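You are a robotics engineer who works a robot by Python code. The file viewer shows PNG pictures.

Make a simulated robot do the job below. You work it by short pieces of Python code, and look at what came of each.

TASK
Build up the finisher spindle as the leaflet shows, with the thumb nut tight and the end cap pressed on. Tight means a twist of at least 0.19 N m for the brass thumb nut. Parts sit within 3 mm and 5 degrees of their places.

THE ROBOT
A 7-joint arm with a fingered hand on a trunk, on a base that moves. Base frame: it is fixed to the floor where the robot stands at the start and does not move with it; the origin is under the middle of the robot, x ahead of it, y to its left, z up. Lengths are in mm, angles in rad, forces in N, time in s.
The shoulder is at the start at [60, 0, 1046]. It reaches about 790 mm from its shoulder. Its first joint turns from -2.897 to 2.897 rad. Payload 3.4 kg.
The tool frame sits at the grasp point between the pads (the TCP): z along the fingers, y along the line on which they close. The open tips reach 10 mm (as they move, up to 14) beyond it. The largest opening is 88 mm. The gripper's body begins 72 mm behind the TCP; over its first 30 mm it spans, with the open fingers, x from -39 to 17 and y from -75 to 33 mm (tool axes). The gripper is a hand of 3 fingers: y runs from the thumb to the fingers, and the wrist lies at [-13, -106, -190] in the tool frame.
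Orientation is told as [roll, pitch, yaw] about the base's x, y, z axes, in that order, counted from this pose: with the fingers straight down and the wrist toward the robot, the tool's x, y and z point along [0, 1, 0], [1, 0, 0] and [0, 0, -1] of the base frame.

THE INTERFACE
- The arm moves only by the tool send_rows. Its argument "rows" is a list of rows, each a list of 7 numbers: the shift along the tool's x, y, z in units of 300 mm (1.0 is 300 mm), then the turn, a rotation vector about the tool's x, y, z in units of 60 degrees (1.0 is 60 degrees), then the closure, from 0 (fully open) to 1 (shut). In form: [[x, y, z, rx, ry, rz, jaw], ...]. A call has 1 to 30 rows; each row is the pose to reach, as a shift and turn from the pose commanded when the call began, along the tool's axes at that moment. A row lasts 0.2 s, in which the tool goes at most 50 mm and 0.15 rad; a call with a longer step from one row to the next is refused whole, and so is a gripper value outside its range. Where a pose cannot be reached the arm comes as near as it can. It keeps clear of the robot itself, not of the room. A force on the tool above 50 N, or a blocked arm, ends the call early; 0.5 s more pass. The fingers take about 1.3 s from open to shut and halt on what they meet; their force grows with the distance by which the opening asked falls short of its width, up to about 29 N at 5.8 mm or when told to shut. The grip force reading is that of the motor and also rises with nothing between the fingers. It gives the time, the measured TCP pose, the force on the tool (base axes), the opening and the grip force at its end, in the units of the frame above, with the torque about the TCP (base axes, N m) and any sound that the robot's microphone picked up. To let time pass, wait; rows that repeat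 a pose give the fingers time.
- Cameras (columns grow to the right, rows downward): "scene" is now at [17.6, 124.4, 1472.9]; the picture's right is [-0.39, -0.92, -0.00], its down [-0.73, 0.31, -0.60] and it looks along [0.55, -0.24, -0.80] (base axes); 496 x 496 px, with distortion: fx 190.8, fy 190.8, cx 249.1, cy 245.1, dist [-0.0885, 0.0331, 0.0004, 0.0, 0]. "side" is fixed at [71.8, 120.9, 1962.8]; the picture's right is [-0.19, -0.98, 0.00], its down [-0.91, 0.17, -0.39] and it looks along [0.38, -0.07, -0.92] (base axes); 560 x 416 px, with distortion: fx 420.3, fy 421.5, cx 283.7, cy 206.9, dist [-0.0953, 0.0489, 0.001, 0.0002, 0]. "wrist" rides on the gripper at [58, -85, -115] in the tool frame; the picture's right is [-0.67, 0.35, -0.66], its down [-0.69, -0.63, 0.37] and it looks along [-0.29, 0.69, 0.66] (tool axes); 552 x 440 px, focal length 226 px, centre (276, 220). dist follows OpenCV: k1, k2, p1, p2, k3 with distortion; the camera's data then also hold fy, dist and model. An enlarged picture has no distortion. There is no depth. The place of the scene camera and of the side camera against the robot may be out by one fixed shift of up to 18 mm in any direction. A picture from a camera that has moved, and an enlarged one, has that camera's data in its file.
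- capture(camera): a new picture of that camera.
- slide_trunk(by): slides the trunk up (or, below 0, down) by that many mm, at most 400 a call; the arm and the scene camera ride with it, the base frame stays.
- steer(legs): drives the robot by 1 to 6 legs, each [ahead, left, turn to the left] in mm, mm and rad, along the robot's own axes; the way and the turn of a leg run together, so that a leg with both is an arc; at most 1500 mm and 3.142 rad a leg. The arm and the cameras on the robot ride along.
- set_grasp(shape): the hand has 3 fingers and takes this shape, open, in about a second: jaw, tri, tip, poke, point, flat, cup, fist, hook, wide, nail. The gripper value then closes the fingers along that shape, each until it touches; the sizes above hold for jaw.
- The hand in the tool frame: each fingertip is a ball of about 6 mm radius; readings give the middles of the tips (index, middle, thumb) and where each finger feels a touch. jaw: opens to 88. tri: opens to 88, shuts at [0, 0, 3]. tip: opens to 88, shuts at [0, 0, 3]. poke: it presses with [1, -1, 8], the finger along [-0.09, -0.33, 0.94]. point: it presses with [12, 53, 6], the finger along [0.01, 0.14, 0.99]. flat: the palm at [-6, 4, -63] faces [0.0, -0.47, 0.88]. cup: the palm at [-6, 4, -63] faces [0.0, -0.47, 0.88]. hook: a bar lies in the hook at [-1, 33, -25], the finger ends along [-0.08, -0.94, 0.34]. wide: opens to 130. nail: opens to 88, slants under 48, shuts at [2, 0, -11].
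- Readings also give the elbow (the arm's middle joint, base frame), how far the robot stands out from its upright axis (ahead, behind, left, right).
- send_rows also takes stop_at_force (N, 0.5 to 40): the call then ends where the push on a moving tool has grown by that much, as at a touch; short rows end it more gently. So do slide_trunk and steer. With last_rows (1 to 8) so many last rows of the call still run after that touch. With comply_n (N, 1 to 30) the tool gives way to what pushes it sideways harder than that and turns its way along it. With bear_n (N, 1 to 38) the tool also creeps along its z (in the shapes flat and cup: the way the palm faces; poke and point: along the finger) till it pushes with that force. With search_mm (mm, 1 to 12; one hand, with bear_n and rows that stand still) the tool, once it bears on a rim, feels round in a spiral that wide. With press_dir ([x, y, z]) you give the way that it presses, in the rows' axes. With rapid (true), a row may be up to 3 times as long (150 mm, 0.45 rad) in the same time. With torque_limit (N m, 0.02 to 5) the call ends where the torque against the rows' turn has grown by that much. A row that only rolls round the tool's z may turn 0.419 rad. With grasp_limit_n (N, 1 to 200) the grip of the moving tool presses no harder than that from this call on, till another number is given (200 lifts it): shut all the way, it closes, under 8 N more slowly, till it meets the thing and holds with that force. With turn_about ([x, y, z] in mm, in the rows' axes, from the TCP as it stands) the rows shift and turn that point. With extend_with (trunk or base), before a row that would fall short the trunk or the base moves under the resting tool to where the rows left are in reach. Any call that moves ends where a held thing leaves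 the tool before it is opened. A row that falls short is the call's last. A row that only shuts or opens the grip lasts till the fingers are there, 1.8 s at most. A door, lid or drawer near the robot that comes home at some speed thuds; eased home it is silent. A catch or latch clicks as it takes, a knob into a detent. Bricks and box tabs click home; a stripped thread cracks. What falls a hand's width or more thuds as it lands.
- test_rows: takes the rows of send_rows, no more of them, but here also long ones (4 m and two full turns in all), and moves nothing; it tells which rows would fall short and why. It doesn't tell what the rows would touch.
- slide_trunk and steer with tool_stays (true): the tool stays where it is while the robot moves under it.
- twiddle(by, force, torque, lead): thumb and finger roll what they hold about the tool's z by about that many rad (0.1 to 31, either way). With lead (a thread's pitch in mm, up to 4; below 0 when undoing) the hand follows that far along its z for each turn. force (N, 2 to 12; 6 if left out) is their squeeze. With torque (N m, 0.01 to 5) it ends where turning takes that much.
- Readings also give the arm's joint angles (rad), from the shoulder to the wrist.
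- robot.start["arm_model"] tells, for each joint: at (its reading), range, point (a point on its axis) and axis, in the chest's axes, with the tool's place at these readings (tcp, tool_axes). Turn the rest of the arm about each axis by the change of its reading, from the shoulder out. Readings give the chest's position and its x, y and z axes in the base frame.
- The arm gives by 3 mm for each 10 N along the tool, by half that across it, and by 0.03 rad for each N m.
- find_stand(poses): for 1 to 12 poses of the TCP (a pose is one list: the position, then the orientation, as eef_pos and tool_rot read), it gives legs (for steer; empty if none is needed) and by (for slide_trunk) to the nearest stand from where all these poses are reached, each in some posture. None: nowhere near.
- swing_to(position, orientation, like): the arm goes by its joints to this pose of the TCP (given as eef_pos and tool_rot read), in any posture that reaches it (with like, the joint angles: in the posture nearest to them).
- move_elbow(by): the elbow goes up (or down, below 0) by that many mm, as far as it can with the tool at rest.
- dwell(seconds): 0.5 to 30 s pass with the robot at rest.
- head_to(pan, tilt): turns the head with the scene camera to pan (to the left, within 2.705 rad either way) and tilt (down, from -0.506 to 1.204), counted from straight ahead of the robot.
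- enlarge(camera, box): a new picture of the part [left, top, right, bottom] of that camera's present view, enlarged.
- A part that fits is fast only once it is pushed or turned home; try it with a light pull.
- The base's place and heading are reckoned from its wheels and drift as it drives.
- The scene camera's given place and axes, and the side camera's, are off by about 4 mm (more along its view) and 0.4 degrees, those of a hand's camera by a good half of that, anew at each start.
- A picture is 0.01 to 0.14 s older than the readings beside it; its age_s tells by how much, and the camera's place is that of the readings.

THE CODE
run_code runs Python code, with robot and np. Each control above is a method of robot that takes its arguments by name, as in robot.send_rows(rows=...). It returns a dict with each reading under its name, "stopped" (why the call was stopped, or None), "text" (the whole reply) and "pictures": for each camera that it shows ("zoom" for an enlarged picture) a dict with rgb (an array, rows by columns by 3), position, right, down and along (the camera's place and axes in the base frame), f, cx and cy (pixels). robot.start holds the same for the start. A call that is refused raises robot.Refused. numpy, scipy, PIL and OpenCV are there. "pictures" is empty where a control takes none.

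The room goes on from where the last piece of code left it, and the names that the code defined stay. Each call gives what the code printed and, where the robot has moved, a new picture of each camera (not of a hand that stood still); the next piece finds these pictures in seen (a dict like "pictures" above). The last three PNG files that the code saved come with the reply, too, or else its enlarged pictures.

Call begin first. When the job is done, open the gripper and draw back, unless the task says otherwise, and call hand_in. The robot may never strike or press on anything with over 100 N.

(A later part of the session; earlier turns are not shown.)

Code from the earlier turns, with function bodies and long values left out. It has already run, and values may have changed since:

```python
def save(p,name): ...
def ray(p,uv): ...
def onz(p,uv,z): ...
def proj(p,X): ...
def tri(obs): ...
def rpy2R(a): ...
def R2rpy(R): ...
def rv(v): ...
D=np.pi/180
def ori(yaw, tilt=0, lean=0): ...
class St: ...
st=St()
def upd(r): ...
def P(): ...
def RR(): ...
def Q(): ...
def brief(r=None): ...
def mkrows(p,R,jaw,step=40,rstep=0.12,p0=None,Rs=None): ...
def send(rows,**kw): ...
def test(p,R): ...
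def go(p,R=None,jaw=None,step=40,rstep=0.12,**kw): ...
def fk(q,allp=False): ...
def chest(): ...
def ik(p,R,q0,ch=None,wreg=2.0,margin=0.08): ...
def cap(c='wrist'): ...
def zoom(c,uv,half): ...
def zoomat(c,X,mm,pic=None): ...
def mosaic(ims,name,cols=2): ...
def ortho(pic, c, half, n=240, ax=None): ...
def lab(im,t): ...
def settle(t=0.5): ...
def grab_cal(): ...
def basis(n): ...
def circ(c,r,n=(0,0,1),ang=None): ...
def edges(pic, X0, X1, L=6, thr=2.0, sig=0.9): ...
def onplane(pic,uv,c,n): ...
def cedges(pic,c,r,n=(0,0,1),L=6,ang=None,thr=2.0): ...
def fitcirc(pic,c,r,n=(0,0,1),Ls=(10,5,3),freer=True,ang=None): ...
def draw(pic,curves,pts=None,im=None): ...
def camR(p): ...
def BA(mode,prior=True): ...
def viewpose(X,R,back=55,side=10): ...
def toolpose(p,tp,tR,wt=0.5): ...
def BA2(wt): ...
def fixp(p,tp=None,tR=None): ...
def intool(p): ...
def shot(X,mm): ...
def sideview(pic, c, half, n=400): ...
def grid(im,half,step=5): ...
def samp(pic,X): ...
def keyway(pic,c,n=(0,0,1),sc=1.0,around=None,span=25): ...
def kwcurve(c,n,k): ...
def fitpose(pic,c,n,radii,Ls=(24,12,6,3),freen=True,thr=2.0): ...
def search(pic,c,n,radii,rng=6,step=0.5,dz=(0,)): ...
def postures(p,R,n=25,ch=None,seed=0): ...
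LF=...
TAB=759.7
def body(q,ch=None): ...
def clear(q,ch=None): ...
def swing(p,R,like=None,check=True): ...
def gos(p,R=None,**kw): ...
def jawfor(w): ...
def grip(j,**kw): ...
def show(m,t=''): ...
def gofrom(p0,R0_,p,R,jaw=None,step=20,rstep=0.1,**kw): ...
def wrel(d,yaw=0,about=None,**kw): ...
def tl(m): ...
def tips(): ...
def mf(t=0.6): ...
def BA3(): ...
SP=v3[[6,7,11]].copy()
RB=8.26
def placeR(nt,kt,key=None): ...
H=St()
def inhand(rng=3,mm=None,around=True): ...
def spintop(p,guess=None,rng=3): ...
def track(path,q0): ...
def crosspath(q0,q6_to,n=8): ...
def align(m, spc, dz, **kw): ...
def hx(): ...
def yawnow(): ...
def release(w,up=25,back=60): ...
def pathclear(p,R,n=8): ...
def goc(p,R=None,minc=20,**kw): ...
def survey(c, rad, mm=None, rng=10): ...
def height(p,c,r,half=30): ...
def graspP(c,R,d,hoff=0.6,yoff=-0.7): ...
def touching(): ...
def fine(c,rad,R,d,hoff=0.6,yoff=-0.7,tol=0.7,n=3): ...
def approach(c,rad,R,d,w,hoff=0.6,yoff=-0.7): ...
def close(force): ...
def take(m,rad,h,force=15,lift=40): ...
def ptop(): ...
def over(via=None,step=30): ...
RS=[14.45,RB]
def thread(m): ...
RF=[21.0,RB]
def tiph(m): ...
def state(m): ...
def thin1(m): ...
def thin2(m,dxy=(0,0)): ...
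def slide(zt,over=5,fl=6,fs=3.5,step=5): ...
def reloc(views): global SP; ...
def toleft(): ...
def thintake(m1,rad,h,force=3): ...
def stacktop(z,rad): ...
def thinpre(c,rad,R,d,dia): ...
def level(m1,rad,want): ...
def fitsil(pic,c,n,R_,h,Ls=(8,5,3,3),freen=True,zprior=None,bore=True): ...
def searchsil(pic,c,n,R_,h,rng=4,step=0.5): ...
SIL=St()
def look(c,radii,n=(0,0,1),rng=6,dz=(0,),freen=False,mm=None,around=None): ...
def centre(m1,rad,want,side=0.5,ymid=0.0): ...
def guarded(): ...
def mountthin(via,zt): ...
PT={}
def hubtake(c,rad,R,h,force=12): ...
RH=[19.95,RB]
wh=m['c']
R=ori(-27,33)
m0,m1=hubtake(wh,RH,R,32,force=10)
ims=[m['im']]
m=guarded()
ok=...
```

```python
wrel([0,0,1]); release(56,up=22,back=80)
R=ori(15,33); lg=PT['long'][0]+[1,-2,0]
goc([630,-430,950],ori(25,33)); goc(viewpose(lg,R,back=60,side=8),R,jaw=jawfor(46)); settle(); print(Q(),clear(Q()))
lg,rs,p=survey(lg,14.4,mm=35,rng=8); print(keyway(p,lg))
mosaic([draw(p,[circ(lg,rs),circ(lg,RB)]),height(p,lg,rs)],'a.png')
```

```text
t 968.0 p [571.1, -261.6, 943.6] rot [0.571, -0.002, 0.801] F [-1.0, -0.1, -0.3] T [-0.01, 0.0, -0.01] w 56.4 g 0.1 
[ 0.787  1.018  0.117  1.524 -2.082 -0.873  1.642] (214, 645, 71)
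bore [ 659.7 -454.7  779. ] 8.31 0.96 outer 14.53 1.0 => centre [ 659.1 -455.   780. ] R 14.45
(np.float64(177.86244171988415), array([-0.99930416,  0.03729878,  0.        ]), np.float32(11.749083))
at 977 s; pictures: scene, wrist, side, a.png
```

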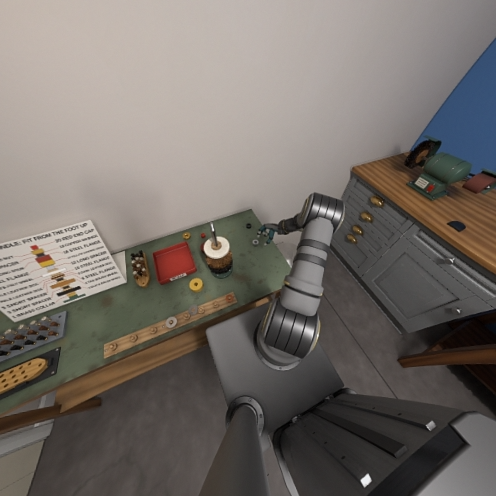

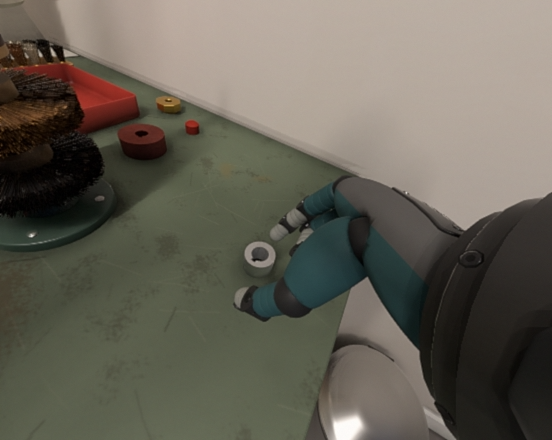

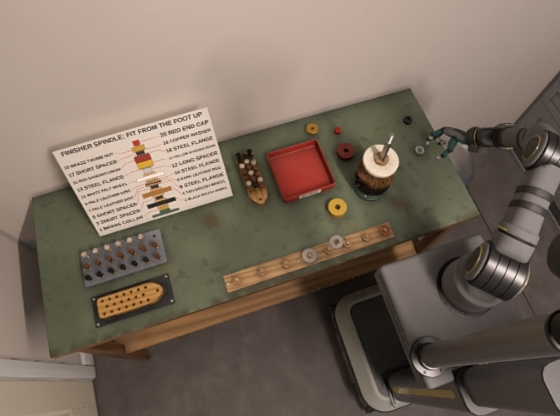

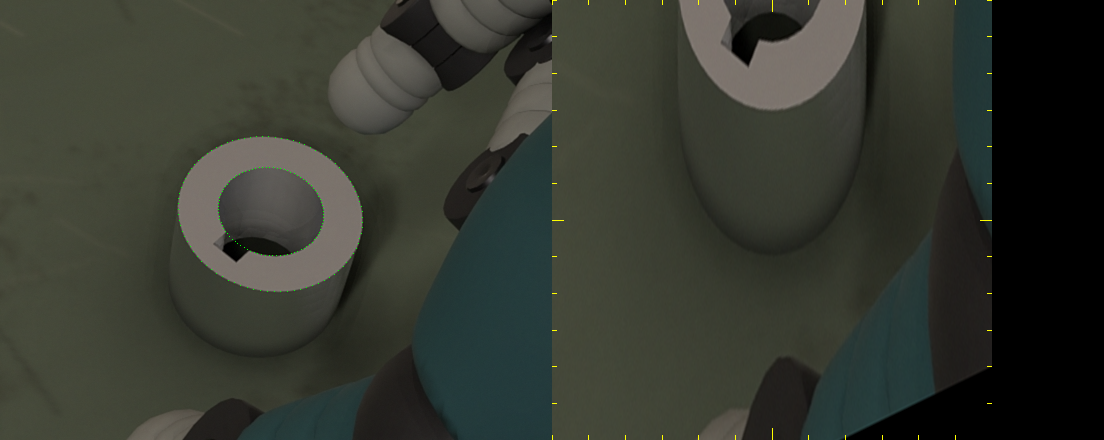

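```python
m=look(lg,RS,rng=3); show(m)
m0=approach(m['c'],RS,R,2.0,44)
m1=take(m0,RS,20,force=12); state(m1); ims=[m1['im']]
m=over([([620,-430,950],ori(20,33)),([600,-380,1115],ori(24,33))],step=25); state(m); ims.append(m['im'])
ok=thread(m)
m=guarded(); show(m); ims.append(m['im'])
if ok:
    ok=slide(961.0); ims.append(zoom('wrist',(255,265),90))
mosaic(ims,'a.png')
```

```text
c [ 659.03 -455.02  780.08] n [0.    0.001 1.   ] key 177.8 fit 0.97 11.8
err [ 1.12 -0.31 -4.63] F [ 0.06  0.34 -0.16] None 0.95
err [-0.71  0.31 -0.55] F [ 0.08  0.23 -0.13] None 0.96
err [-0.76 -0.52  0.45] F [-0.04  0.56 -0.04] None 0.97
err [0.5  0.05 0.17] F [ 0.01 -0.06  0.24] None 0.94
grip [0.19 0.07 0.08] 22.9 12.1 [[0.1, 11.8, 2.4], None, [-0.6, -15.7, 1.7]]
closed c [ 657.68 -456.9   780.7 ] n [-0.014 -0.018  1.   ] key 177.3 fit 0.84 2.1
[ 1.69 -1.66 -2.25] [ 0.53  -0.021 -0.848]
[-0.12 -0.19 -0.28] 22.5 [[-0.7, 13.1, 3.0], None, [1.1, -16.1, 1.5]]
held c [ 657.38 -455.6   820.06] n [-0.002 -0.022  1.   ] key 175.8 fit 0.81 2.1
[ 1.9  -1.31 -2.11] [ 0.526 -0.011 -0.851]
22.5 12.2 [[-0.7, 13.1, 3.0], None, [1.1, -16.1, 1.5]] [[0.8, 16.3, 3.1], [-0.1, -19.8, 2.3]]
    tips above top [-5.2 -4.6]  side [1.8 0.6]  y [ 17.6 -18.5]
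place rpy [31.7  0.6 26.1]
[ 0.707  0.632  0.112  1.716 -2.159 -0.984  1.838]
[ 0.6    0.243  0.086  1.698 -2.271 -1.234  2.189]
over c [ 572.   -263.4  1108.93] n [ 0.01  -0.004  1.   ] key 185.8 fit 0.81 2.2
[ 0.422  0.059  0.195  1.951 -2.224 -0.993  2.3  ] [ 1.84 -1.25 -2.27] [ 0.522 -0.006 -0.853]
near c [ 571.77 -264.4  1087.96] n [-0.001 -0.003  1.   ] key 187.3 fit 0.79 2.3
[ 2.000e-02 -1.060e+00  2.565e+01]
22.5 11.6 [[0.0, 13.6, 2.7], None, [0.5, -15.5, 1.8]] [[0.8, 16.3, 3.1], [2.0, -19.8, 2.0]]
    tips above top [-5.2 -3.4]  side [1.9 2.4]  y [ 17.5 -18.6]
thread c [ 571.78 -262.25 1059.  ] n [ 0.001 -0.003  1.   ] key 186.5 fit 0.79 2.0
tip [-0.04  0.26  0.  ] 1.0
off [ 0.06  0.91 -3.31]
on key [-1.81 -0.38  0.59] -48.0
doubtful c [ 569.13 -263.1  1038.68] n [ 0.114 -0.01   0.993] key 193.8 fit 0.33 1.8
 c [ 570.88 -261.76 1034.08] n [ 0.114 -0.01   0.993] key 193.8 fit 0.33 1.8
[-1.88 -0.05  0.51] 989.8 [[0.4, 11.7, 2.7], None, [-0.3, -15.7, 2.0]] 23.3 [-2.04 -0.76  1.9 ]
[-0.44  0.68 -0.32] 966.6 [[0.1, 13.2, 3.5], None, [0.2, -16.2, 2.2]] 23.3 [-1.99 -0.73  1.81]
stopped: stopped in row 9: the force on the tool changed by as much as was asked; the commanded pose now lies on the row's line, as far along as the tool got
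seat [ 0.26 -0.44  1.8 ] 961.8 [[0.3, 13.3, 2.8], None, [1.0, -15.7, 2.5]]
at 1012 s; pictures: scene, wrist, side, a.png
```

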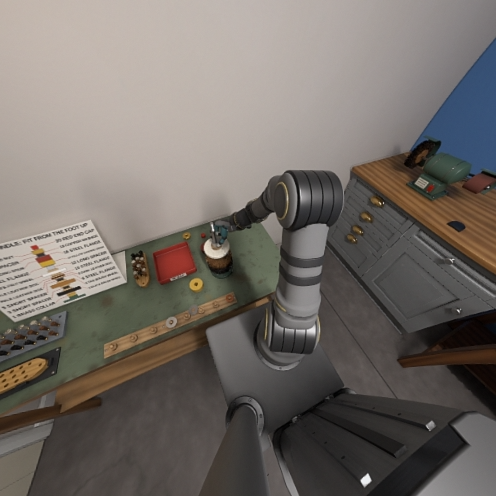

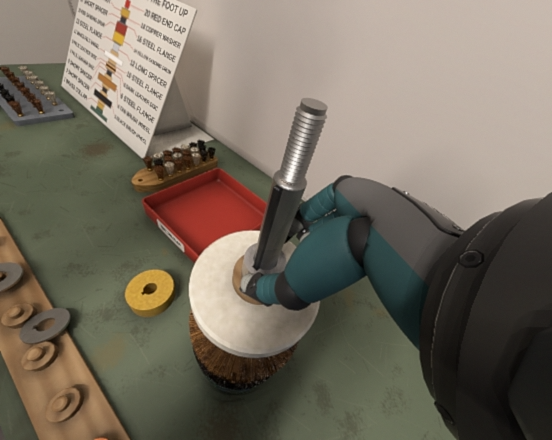

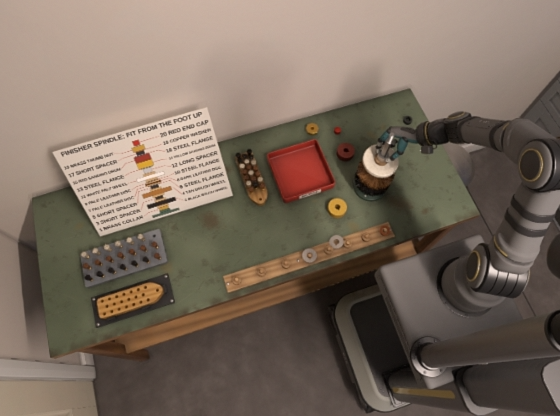

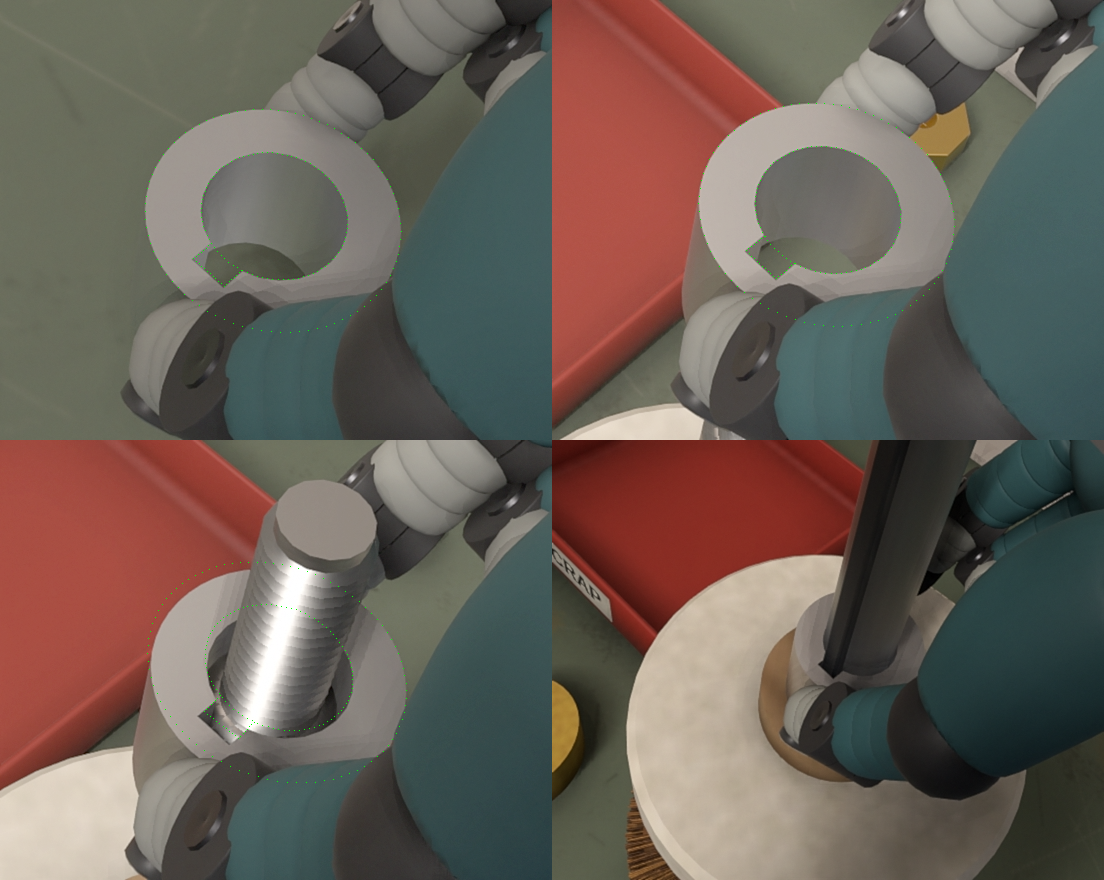

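```python
src24=r'''
STK=[(760,872,56),(872,935,50),(935,962,22),(962,1063,10)]
def body(q,ch=None):
    c,C=ch or chest(); p,R,pts=fk(q,True); p=C@p+c; R=C@R; pts=pts@C.T+c; S_=[]
    for a,b,r in [(pts[1],pts[3],65),(pts[3],pts[5],55),(pts[5],pts[6],45),(pts[6],p+R@[-10,-30,-100],32)]:
        S_+=[(a+(b-a)*t,r) for t in np.linspace(0,1,7)]
    S_+=[(p+R@np.array(x),r) for x,r in [([58,-85,-115],22),([30,-80,-130],15),([-3,-45,-60],20),([0,35,-60],16),([-12,15,-80],22),([-14,35,-35],12),([0,45,-25],10),([0,-48,-20],10)]]
    return np.array([s[0] for s in S_]),np.array([s[1] for s in S_])
def clear(q,ch=None):
    X,r=body(q,ch); rho=np.linalg.norm(X[:,:2]-SP[:2],axis=1)
    ds=np.min([np.hypot(np.maximum(rho-rr,0),np.maximum(np.maximum(z0-X[:,2],X[:,2]-z1),0))-r for z0,z1,rr in STK],axis=0)
    s=np.linspace(0,1,25); Lp=np.array([(LF[0]*(1-a)+LF[1]*a)*(1-b)+(LF[3]*(1-a)+LF[2]*a)*b for a in s for b in s])
    dl=np.linalg.norm(X[:,None]-Lp[None],axis=2).min(1)-r
    return int(ds.min()),int(dl.min()),int((X[:,2]-r).min()-TAB)
'''
exec(src24)
release(46,up=22,back=75)
goc(P()+[-10,0,125]); goc([540,-170,1110],ori(20,33)); goc([520,-40,1000],ori(20,33)); goc([470,0,900],ori(18,33)); print(Q())
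settle(); SIL.h=3; SIL.around=None
p=shot([412,-113,770],45); save(p,'b.png'); pfl=p
R=ori(12,33); f1=np.array([383.3,-25,777.7]); SIL.around=171
m1=thinpre(f1,RF,R,-0.9,42); m1=centre(m1,RF,-1.4)
mosaic([m1['im']],'a.png')
```

```text
t 1013.6 p [571.9, -262.4, 958.7] rot [0.55, 0.004, 0.476] F [0.0, -0.6, -0.3] T [-0.03, -0.01, 0.0] w 46.7 g 0.1 
[-0.648  0.485  0.045  2.213 -0.22  -0.394  0.92 ]
 c [383.01 -25.87 778.4 ] n [-0.  0.  1.] key 180.3 fit 0.49 2.0
[-0.941  0.672 -0.007  2.414  0.223 -0.785  0.813]
Traceback (most recent call last):
  File "code99", line 23, in <module>
    m1=thinpre(f1,RF,R,-0.9,42); m1=centre(m1,RF,-1.4)
Exception: would fall short: row 1 (row 1: the arm would meet the robot's body; short by 15.0 mm and 0.0 rad; the last pose is in reach with the trunk moved by -50.0 mm; with extend_with the robot looks for a place from which the rows are in reach)
fingertips at the last pose, as now bent (base frame): [[414.0, -18.0, 804.0], [386.0, -55.0, 837.0], [351.0, -33.0, 806.0]]
at 1028 s; pictures: scene, wrist, side, b.png
```

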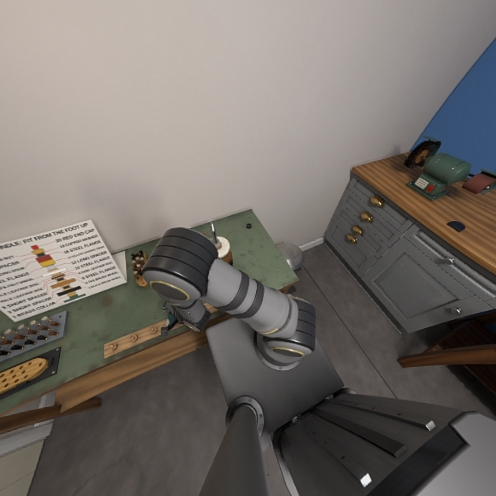

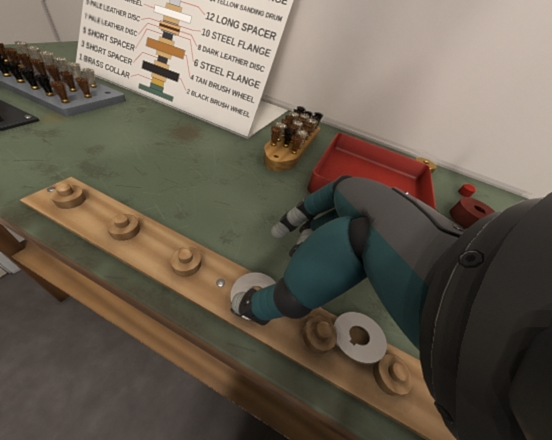

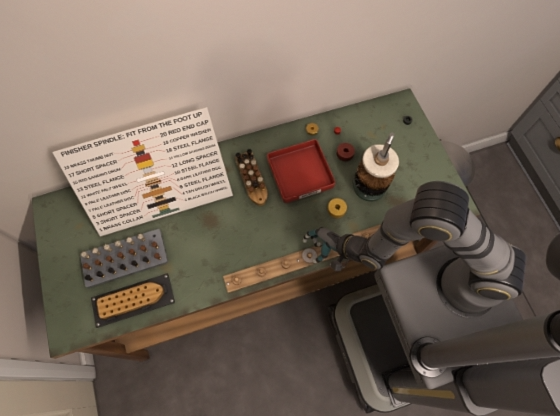

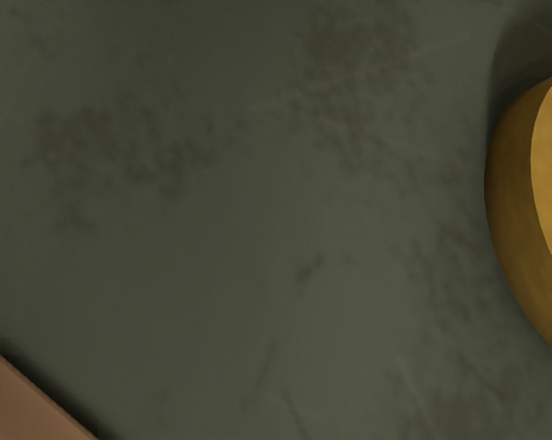

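```python
wrel([0,0,10]); r=upd(robot.slide_trunk(by=-55,tool_stays=True)); brief(); print(Q(),r['chest position'])
settle(); pfl=shot([412,-113,770],40)
best=[]
for tx in np.arange(0,31,6):
    n=rv(np.array([-np.sin(7*D),np.cos(7*D),0])*tx*D)@[0,0,1]
    c=searchsil(pfl,np.array([411,-114,769.]),n,21,3,rng=6); c,n,fr,uv=fitsil(pfl,c,n,21,3,Ls=(10,8,5,3,3)); best.append((fr,c,n)); print(tx,c.round(1),n.round(3),round(fr,2))
fr,cfl,nfl=max(best,key=lambda b:b[0]); kfl=keyway(pfl,cfl,nfl); print(kfl)
im=draw(pfl,[circ(cfl,21,nfl),circ(cfl,RB,nfl),kwcurve(cfl,nfl,kfl[1])])
m1=thinpre(np.array([383,-25.9,777.9]),RF,R,-0.9,42); m1=centre(m1,RF,-1.4)
mosaic([im,m1['im']],'a.png')
```

```text
t 1029.8 p [385.7, -25.3, 838.5] rot [0.578, -0.004, 0.209] F [0.5, 0.2, 0.0] T [-0.01, 0.01, 0.03] w 52.8 g 0.1 
[-0.967  0.372 -0.033  2.506  0.279 -0.581  0.744] [125.4, -374.0, 1050.4]
0 [ 411.4 -114.2  772.3] [0.04  0.025 0.999] 0.41
6 [ 412.8 -115.3  768.9] [0.059 0.174 0.983] 0.52
12 [ 412.  -114.6  769.8] [0.141 0.081 0.987] 0.33
18 [ 411.8 -114.5  768.4] [0.238 0.056 0.97 ] 0.35
24 [ 410.6 -114.   770.8] [0.28  0.125 0.952] 0.34
30 [ 410.  -114.   770.4] [0.388 0.098 0.916] 0.22
(np.float64(158.44074189648305), array([-0.92839028,  0.3714798 , -0.00970817]), np.float32(6.6664343))
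 c [383.63 -26.47 777.65] n [-0.  0.  1.] key 147.0 fit 0.43 1.5
[-0.967  0.419 -0.024  2.505  0.276 -0.627  0.757]
err [ 0.82 -0.05 -3.72] F [ 0.33 -0.03 -0.1 ] None 0.62
err [-0.76  0.16 -0.44] F [-0.08  0.05 -0.24] None 0.63
err [ 0.44 -0.26  0.56] F [-0.14 -0.01  0.05] None 0.64
err [-0.23 -0.34 -0.52] F [-0.27  0.15  0.1 ] None 0.63
52.8 0.0 None [[0.2, 31.8, 4.1], [-0.6, -33.7, 2.1]]
    tips above top [-1.8 -0.8]  side [2.4 0.6]  y [ 32.6 -32.9]
 c [383.52 -26.49 777.53] n [ 0. -0.  1.] key 171.3 fit 0.63 3.4
45.6 0.2 None [[-0.4, 28.8, 3.5], [-0.3, -30.9, 1.2]]
    tips above top [-1.7  0.1]  side [1.5 0.4]  y [ 29.  -30.7]
45.6 0.0 None [[-0.4, 28.8, 3.5], [-0.3, -30.9, 1.2]]
    tips above top [-2.2 -0.5]  side [ 1.  -0.1]  y [ 29.1 -30.6]
at 1040 s; pictures: scene, wrist, side, a.png
```

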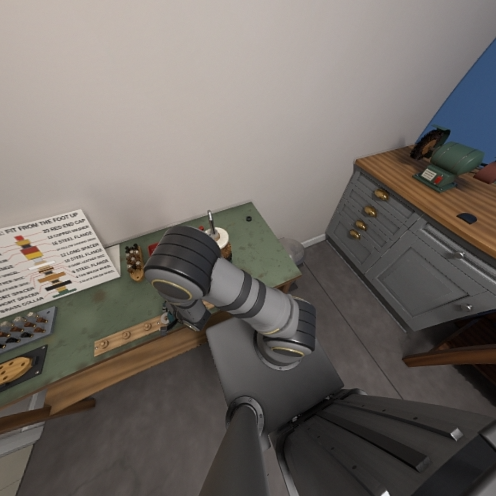

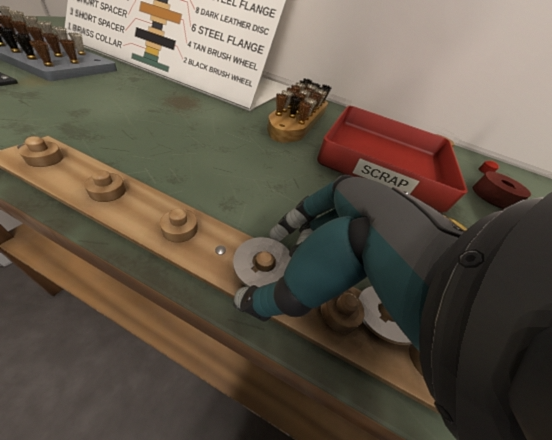

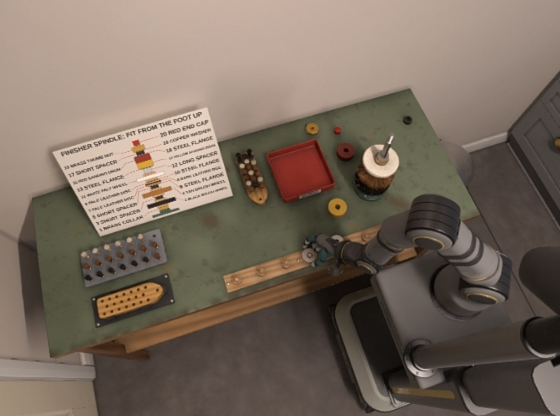

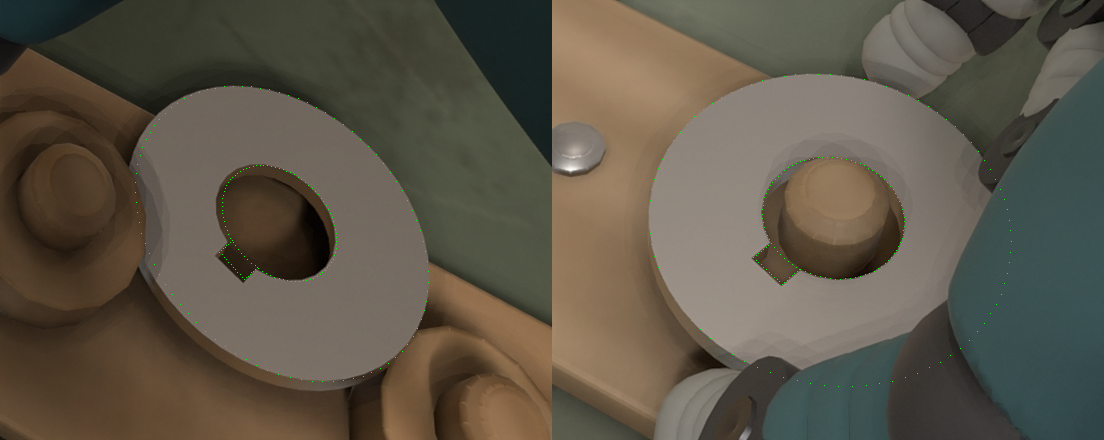

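```python
SIL.around=None
m2,m3=thintake(m1,RF,3,force=3)
wrel([0,0,20],step=5)
ok=mountthin([([470,10,870],ori(18,33)),([520,-40,950],ori(28,33)),([530,-150,1105],ori(28,33))],964.3)
```

```text
closed c [387.7  -25.87 777.76] n [-0.006 -0.09   0.996] key 173.3 fit 0.26 3.5
30.6 3.1 [[2.9, 20.9, -9.8], None, [-0.1, -18.8, -0.3]] [[0.7, 19.0, 2.4], [-0.7, -24.0, 3.6]]
    tips above top [-1.2 -2. ]  side [1.3 0.6]  y [ 15.2 -27.8]
Traceback (most recent call last):
  File "code101", line 3, in <module>
    m2,m3=thintake(m1,RF,3,force=3)
          ~~~~~~~~^^^^^^^^^^^^^^^^^
AssertionError
at 1042 s; pictures: scene, wrist, side, 1719_zoom.png
```

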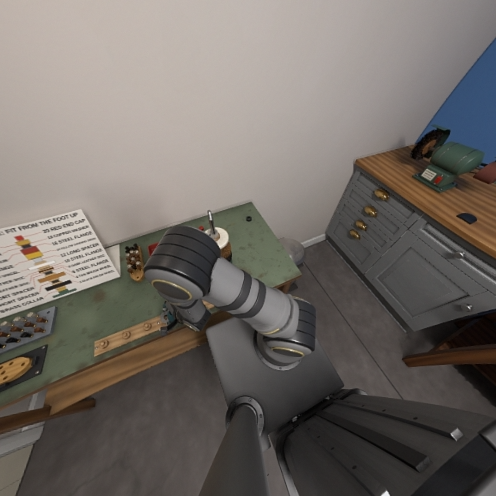

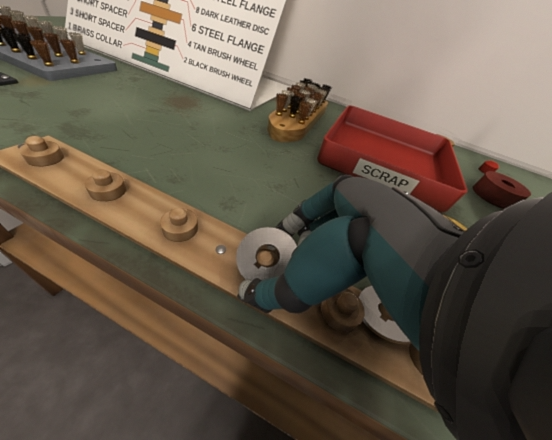

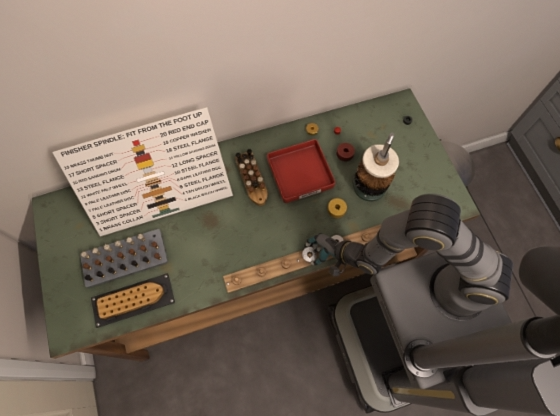

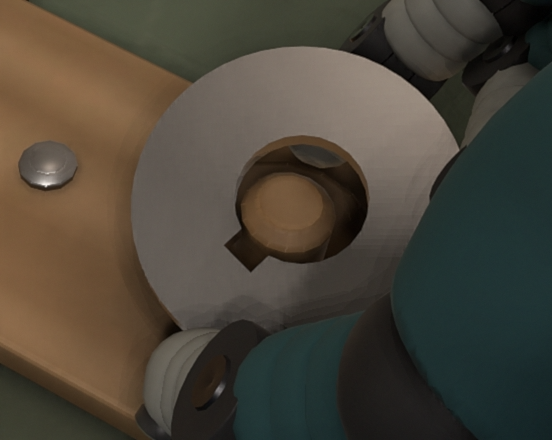

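```python
r=send([[0,0,0,0,0,0,jawfor(w)] for w in np.linspace(33,50,12)]); settle(1.0); print(st.r['width'],st.r.get('touch'))
SIL.around=171
m1=look(np.array([383.5,-26.5,777.7]),RF,rng=3); show(m1); state(m1); mosaic([m1['im']],'a.png')
```

```text
50.1 None
 c [384.28 -28.56 777.95] n [-0. -0.  1.] key 168.3 fit 0.57 3.3
50.1 0.0 None [[0.5, 30.9, 2.9], [-0.1, -31.6, 3.5]]
    tips above top [-1.3 -2.3]  side [3.4 3.2]  y [ 31.4 -31.1]
at 1046 s; pictures: scene, wrist, side, a.png
```

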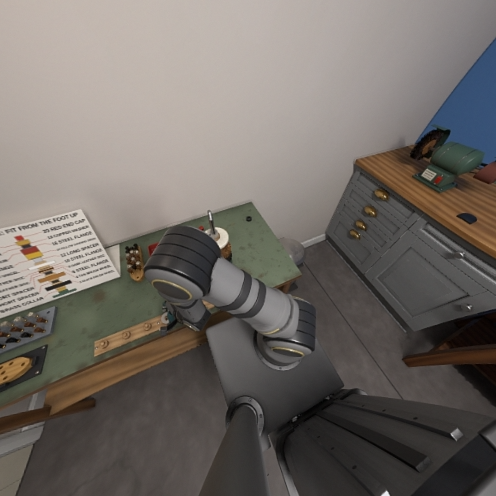

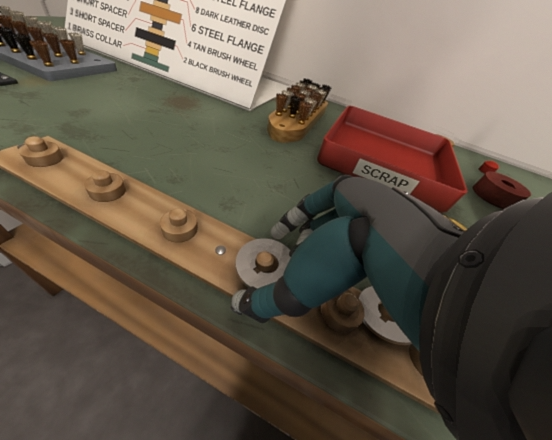

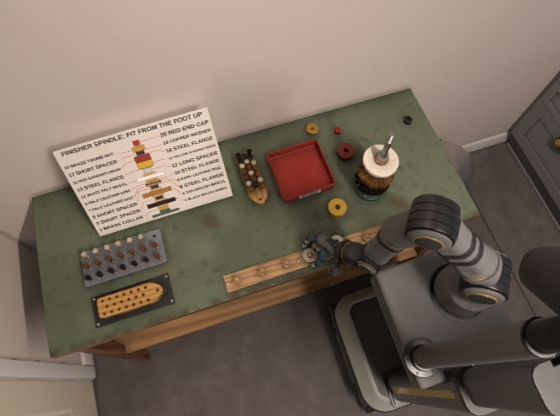

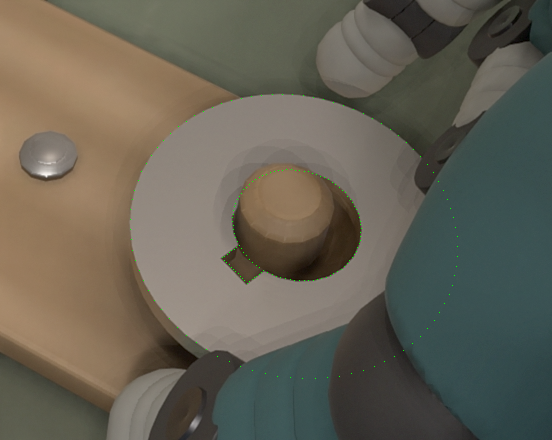

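```python
src25=r'''
def thintake(m1,rad,h,force=3):
    H.ct,H.nt,H.kt=tl(m1); H.rad=rad; H.h=h; dia=2*rad[0]
    w0=st.r['width']
    send([[0,0,0,0,0,0,jawfor(w)] for w in np.linspace(w0-3.2,dia-3,10)],grasp_limit_n=force); settle(); m2=inhand(); show(m2,'touch'); state(m2); assert m2['fr']>0.45 and m2['n'][2]>0.995
    grip(1.0,grasp_limit_n=force)
    for i in range(4):
        f=mf(0.8)
        if st.r['grasp_force']>0.7*force: break
    m2=inhand(); show(m2,'closed'); state(m2); assert m2['fr']>0.45 and m2['n'][2]>0.993
    r=wrel([0,0,3.5],step=1); print(mf(0.8)); m2=inhand(); show(m2,'3mm'); assert m2['fr']>0.45 and m2['n'][2]>0.99 and not r['stopped']
    r=wrel([0,0,12],step=1.5); print(mf(1.5)); m3=inhand(); show(m3,'held'); state(m3); assert m3['fr']>0.45 and m3['n'][2]>0.99
    return m2,m3
'''
exec(src25)
m1=centre(m1,RF,-0.9); SIL.around=None
m2,m3=thintake(m1,RF,3,force=3); mosaic([m2['im'],m3['im']],'a.png')
```

```text
50.1 0.0 None [[0.5, 30.9, 2.9], [-0.1, -31.6, 3.5]]
    tips above top [-0.7 -1.8]  side [0.7 0.5]  y [ 31.4 -31.1]
touch c [384.47 -28.6  778.01] n [ 0.001 -0.     1.   ] key 168.3 fit 0.61 3.0
37.1 1.0 [[-1.8, 21.1, 3.1], None, [0.1, -20.6, 3.3]] [[-0.2, 25.4, 3.8], [-0.4, -26.0, 2.6]]
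    tips above top [-1.8 -1.2]  side [ 0.6 -0.2]  y [ 24.8 -26.6]
closed c [384.61 -28.58 777.9 ] n [ 0.002 -0.001  1.   ] key 168.9 fit 0.61 2.9
37.5 3.0 [[-0.6, 21.2, 3.1], None, [-0.2, -21.4, 2.1]] [[0.0, 25.8, 3.4], [-0.4, -26.0, 2.6]]
    tips above top [-1.4 -1.2]  side [ 0.7 -0.1]  y [ 25.1 -26.7]
[-0.69  0.63 -0.59]
3mm c [384.68 -27.76 780.26] n [-0.011  0.089  0.996] key 168.9 fit 0.62 3.1
[-0.21 -0.03 -0.44]
held c [388.27 -27.26 791.3 ] n [-0.017  0.057  0.998] key 173.3 fit 0.36 2.6
37.3 2.9 [[0.1, 19.7, 2.1], None, [-0.7, -20.8, 3.5]] [[0.0, 25.8, 3.4], [-0.4, -26.0, 2.6]]
    tips above top [1.2 1.7]  side [-0.2 -1. ]  y [ 23.2 -28.6]
Traceback (most recent call last):
  File "code103", line 18, in <module>
    m2,m3=thintake(m1,RF,3,force=3); mosaic([m2['im'],m3['im']],'a.png')
          ~~~~~~~~^^^^^^^^^^^^^^^^^
AssertionError
at 1058 s; pictures: scene, wrist, side, 1737_zoom.png, 1741_zoom.png, 1745_zoom.png
```

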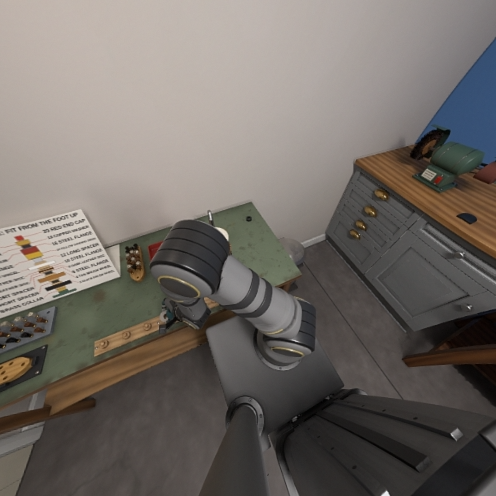

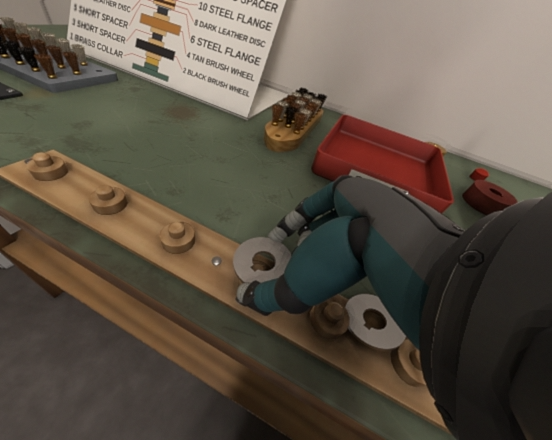

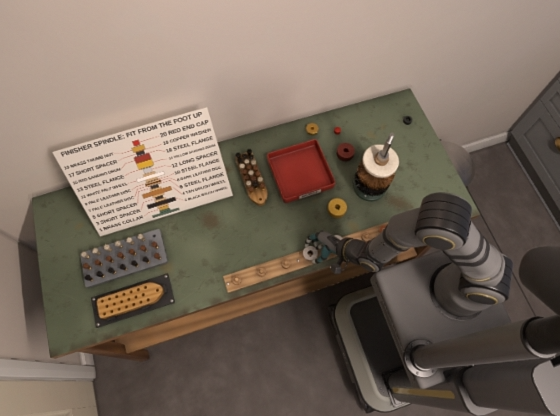

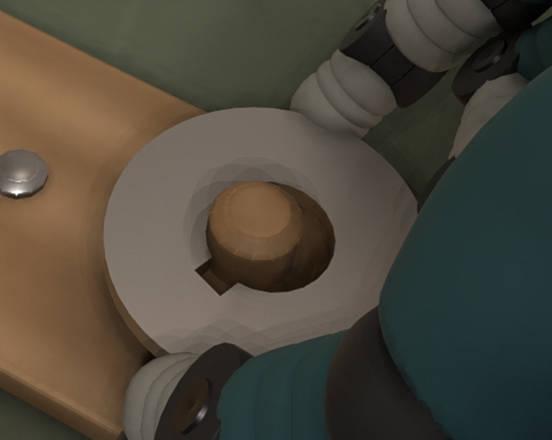

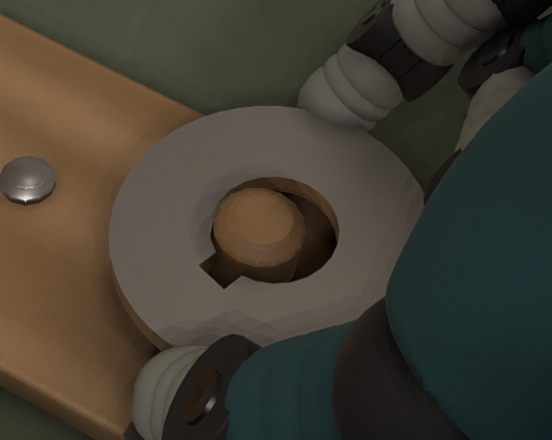

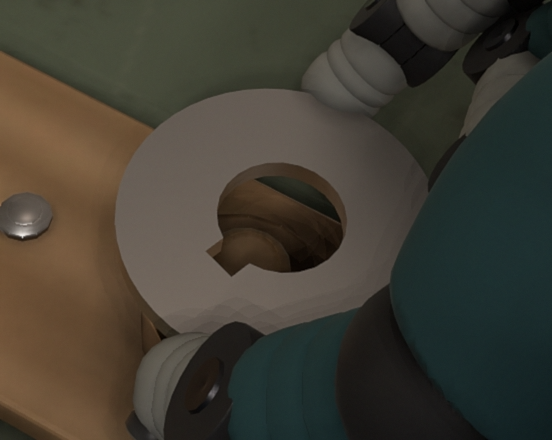

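```python
src26=r'''
def refit(c0=None,n0=None,rad=None,h=None,span=(-0.12,-0.06,0,0.06,0.12),axis=None):
    rad=rad or H.rad; h=h or H.h
    c0=P()+RR()@H.ct if c0 is None else c0; n0=RR()@H.nt if n0 is None else n0
    p=shot(c0,rad[0]*1.5+4); out=[]
    for ax in ([RR()[:,1],hx()] if axis is None else axis):
        for t in span:
            n=rv(ax*t)@n0
            for dz in (-1.5,1.5):
                c=searchsil(p,c0+[0,0,dz],n,rad[0],h,rng=4); c,n2,fr,uv=fitsil(p,c,n,rad[0],h,Ls=(8,5,4,3,3)); out.append((fr,c,n2))
    out.sort(key=lambda o:-o[0]); print([round(o[0],2) for o in out[:6]]); fr,c,n=out[0]; ang,k,ks=keyway(p,c,n)
    m=dict(c=c,n=n,k=k,ang=np.degrees(np.arctan2(k[1],k[0]))%360,fr=fr,ks=ks,p=p,im=draw(p,[circ(c,r,n) for r in rad]+[kwcurve(c,n,k)])); return m
'''
exec(src26)
m=refit(); show(m); H.ct,H.nt,H.kt=tl(m); state(m); mosaic([m['im']],'a.png')
```

```text
[np.float64(0.6), np.float64(0.6), np.float64(0.6), np.float64(0.6), np.float64(0.6), np.float64(0.59)]
 c [386.52 -28.65 793.82] n [-0.     0.019  1.   ] key 169.0 fit 0.6 7.5
37.3 2.9 [[0.1, 19.7, 2.1], None, [-0.7, -20.8, 3.5]] [[0.0, 25.8, 3.4], [-0.4, -26.0, 2.6]]
    tips above top [-1.1 -1. ]  side [0.9 0.1]  y [ 25.2 -26.6]
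at 1058 s; pictures: a.png
```

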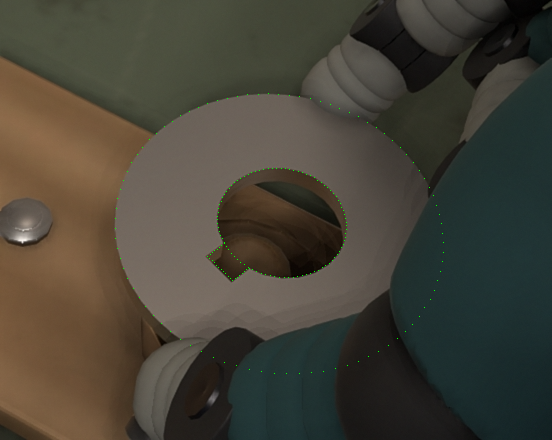

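```python
wrel([5,3,20],step=5)
ok=mountthin([([470,10,870],ori(18,33)),([520,-40,950],ori(28,33)),([530,-150,1105],ori(28,33))],964.3)
```

```text
place rpy [34.1 -0.4 30. ]
[-0.63   0.422  0.08   2.201 -0.215 -0.326  0.92 ]
[ 0.201  0.311  0.681  2.087 -1.92  -0.267  2.234]
[ 0.351 -0.112  0.424  1.953 -2.25  -0.925  2.625]
over c [ 571.87 -263.94 1088.71] n [ 0.006 -0.012  1.   ] key 186.8 fit 0.61 3.1
[ 0.49   0.066  0.239  1.838 -2.236 -1.147  2.323] [-0.07  0.59  1.8 ] [ 0.549  0.013 -0.836]
near c [ 571.77 -263.18 1071.31] n [ 0.    -0.005  1.   ] key 186.7 fit 0.63 2.3
[0.02 0.17 9.  ]
37.1 2.9 [[-0.3, 21.1, 2.5], None, [-0.7, -21.4, 2.8]] [[0.0, 25.8, 3.4], [0.3, -25.2, 2.8]]
    tips above top [-1.  -0.9]  side [0.9 0.9]  y [ 25.2 -25.8]
thread c [ 571.16 -262.83 1057.87] n [-0.003 -0.002  1.   ] key 187.0 fit 0.55 2.5
tip [-0.1   0.49  0.  ] 1.0 off [-0.49  0.02 -4.43]
low c [ 572.32 -262.92 1040.97] n [0.009 0.001 1.   ] key 187.2 fit 0.56 2.3
off [  0.57   0.43 -21.34]
on key [-0.18 -0.13 -0.5 ] -47.3 [[-0.2, 20.7, 2.7], None, [0.4, -21.3, 3.4]] 37.1
 c [ 571.6  -263.26 1017.48] n [0.007 0.003 1.   ] key 186.9 fit 0.53 2.2
[-0.23 -0.18 -0.41] 971.8 [[-0.7, 20.2, 3.1], None, [1.1, -21.0, 3.1]] 37.1 [-2.14 -0.9   2.02]
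seat [ 0.13 -0.18  0.27] 964.4 [[-0.2, 20.7, 2.4], None, [0.0, -20.7, 3.2]]
at 1086 s; pictures: scene, wrist, side, a.png
```

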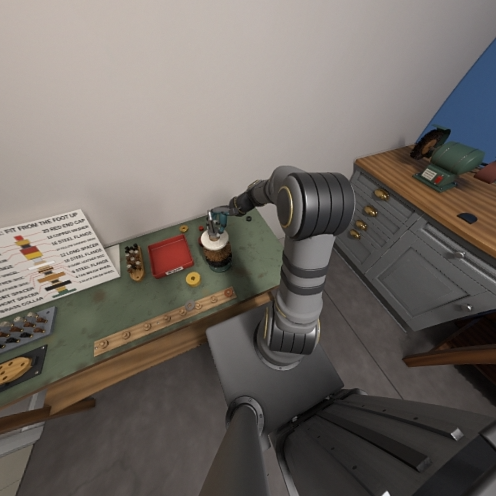

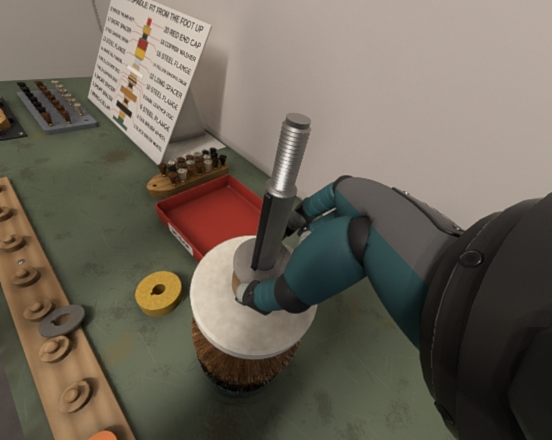

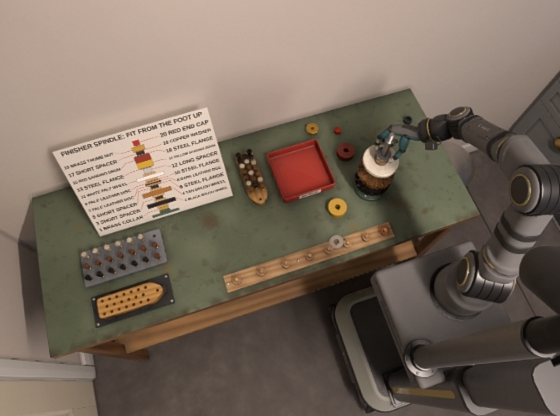

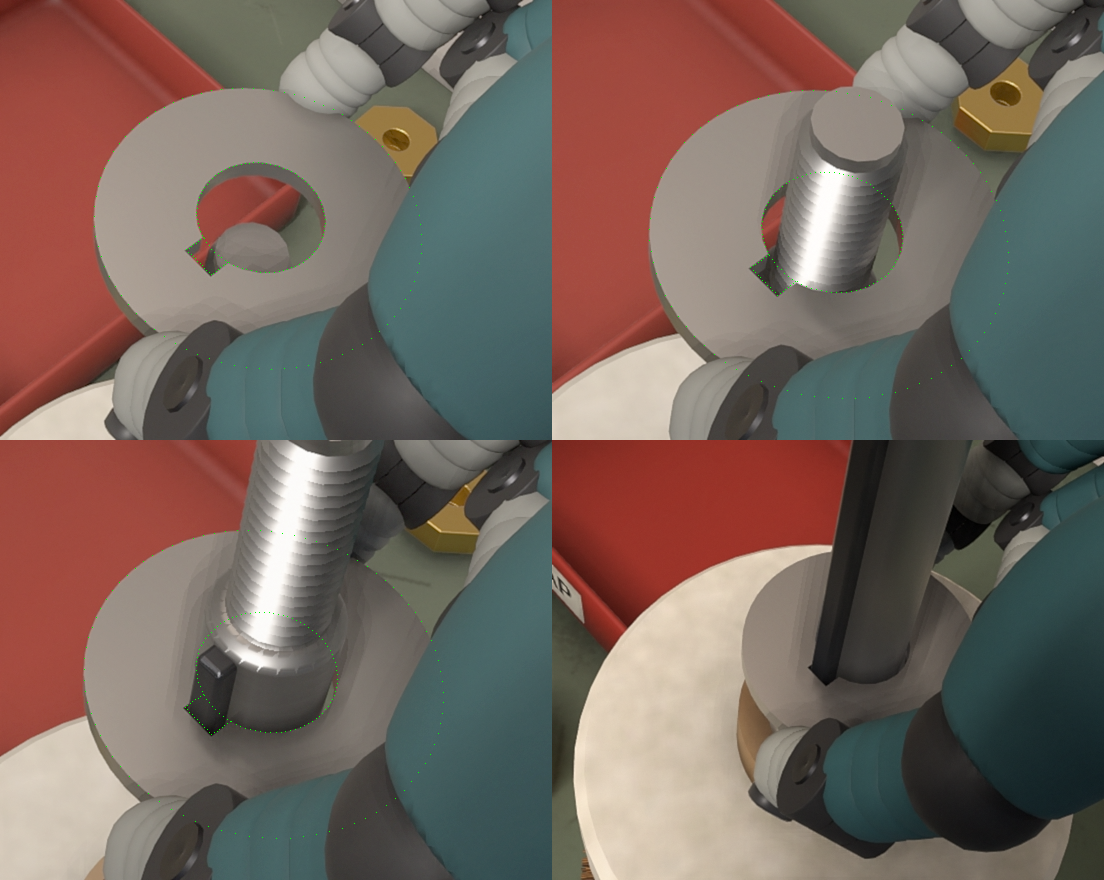

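```python
release(58,up=22,back=75); STK[2]=(935,966,22)
goc(P()+[-10,0,125]); goc([540,-150,1110],ori(10,33)); print(Q())
ye=np.array([520,-141,785.])
for y in [-75,-65,-50]:
    ps=postures(ye,ori(y,33),12); o=[o for o in ps if o[1][5]<0][0]; q=o[1]; print(y,q.round(2),clear(q))
    for p in [ye+[0,0,150],ye+[0,0,330],SP+[0,0,40],SP-[0,0,72]]:
        q,e=ik(p,ori(y,33),q,wreg=3); print('    ',q.round(2),round(e,1),clear(q))
```

```text
t 1087.6 p [572.0, -264.6, 966.2] rot [0.581, -0.002, 0.536] F [0.4, -0.6, -0.1] T [0.0, -0.03, 0.02] w 60.5 g 0.0 
[ 0.412 -0.264  0.52   2.059 -2.281 -0.714  2.932]
-75 [-0.85  0.78  0.03  1.97  1.97 -0.95  0.34] (26, 281, 32)
     [-0.81  0.33  0.07  2.04  2.17 -1.15 -0.04] 0.0 (37, 329, 182)
     [-0.8   0.05  0.07  1.76  2.3  -1.49 -0.5 ] 0.0 (99, 395, 225)
     [-0.64 -0.14 -0.13  2.01  2.24 -1.19 -0.68] 0.0 (58, 464, 225)
     [-0.64  0.03 -0.14  2.22  2.08 -0.96 -0.34] 0.1 (21, 427, 225)
-65 [-0.53  0.77  0.34  2.08  1.61 -1.05  0.42] (22, 293, 32)
     [-0.44  0.27  0.45  2.15  1.98 -1.09 -0.05] 0.1 (33, 336, 182)
     [-0.44 -0.05  0.41  1.87  2.3  -1.33 -0.62] 0.1 (96, 403, 225)
     [-0.3  -0.23  0.14  2.09  2.3  -0.99 -0.87] 0.1 (58, 471, 225)
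     [-0.29 -0.06  0.16  2.31  2.01 -0.79 -0.44] 0.1 (21, 439, 225)
-50 [-0.92  0.68 -0.11  2.23  1.41 -0.71  0.53] (19, 309, 32)
     [-0.88  0.14 -0.08  2.31  1.87 -0.79 -0.15] 0.1 (31, 347, 181)
     [-0.94 -0.19 -0.12  2.01  2.25 -1.12 -0.81] 0.1 (95, 415, 225)
     [-0.81 -0.36 -0.38  2.18  2.18 -0.86 -1.06] 0.0 (58, 483, 225)
     [-0.76 -0.17 -0.4   2.41  1.83 -0.59 -0.57] 0.1 (21, 450, 225)
at 1095 s; pictures: scene, wrist, side
```

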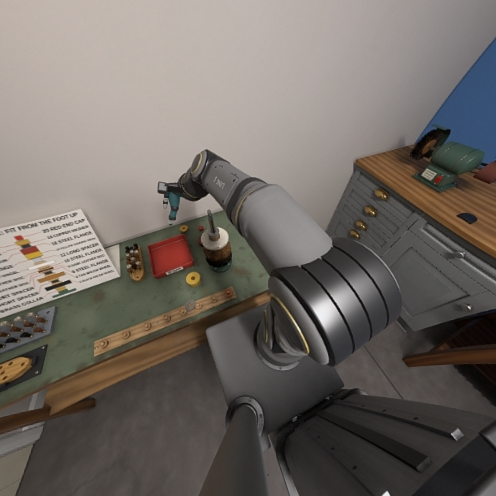

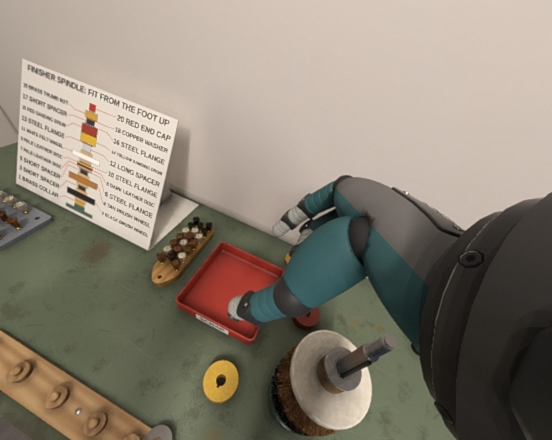

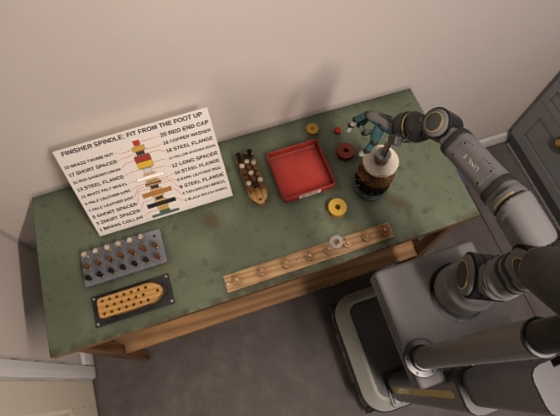

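```python
goc([530,-40,980],ori(22,33)); goc([530,-10,880],ori(10,33)); print(Q()); goc([520,-20,870],ori(-30,33)); print(Q())
R=ori(-78,33); SIL.h=None
goc(viewpose(ye,R,back=70,side=8),R,jaw=jawfor(70)); settle(); print(Q(),clear(Q()))
ye,rs,p=survey(ye,28,mm=50,rng=10); print(keyway(p,ye))
mosaic([draw(p,[circ(ye,rs),circ(ye,RB)]),height(p,ye,rs)],'a.png')
```

```text
[ 0.342  0.803  1.066  2.098 -2.276  0.471  2.56 ]
[ 0.014  0.862  1.049  2.056 -1.953  1.185  2.988]
Traceback (most recent call last):
  File "code107", line 4, in <module>
    goc(viewpose(ye,R,back=70,side=8),R,jaw=jawfor(70)); settle(); print(Q(),clear(Q()))
    ~~~^^^^^^^^^^^^^^^^^^^^^^^^^^^^^^^^^^^^^^^^^^^^^^^^
Exception: would fall short: row 4, 5, 6, 7 (row 4: joint 6, 7 at its end (1 is at the shoulder); short by 5.0 mm and 0.035 rad; another posture of the arm reaches the last pose; with extend_with the robot looks for a place from which the rows are in reach)
fingertips at the last pose, as now bent (base frame): [[510.0, -140.0, 835.0], [473.0, -110.0, 868.0], [494.0, -72.0, 836.0]]
at 1100 s; pictures: scene, wrist, side
```

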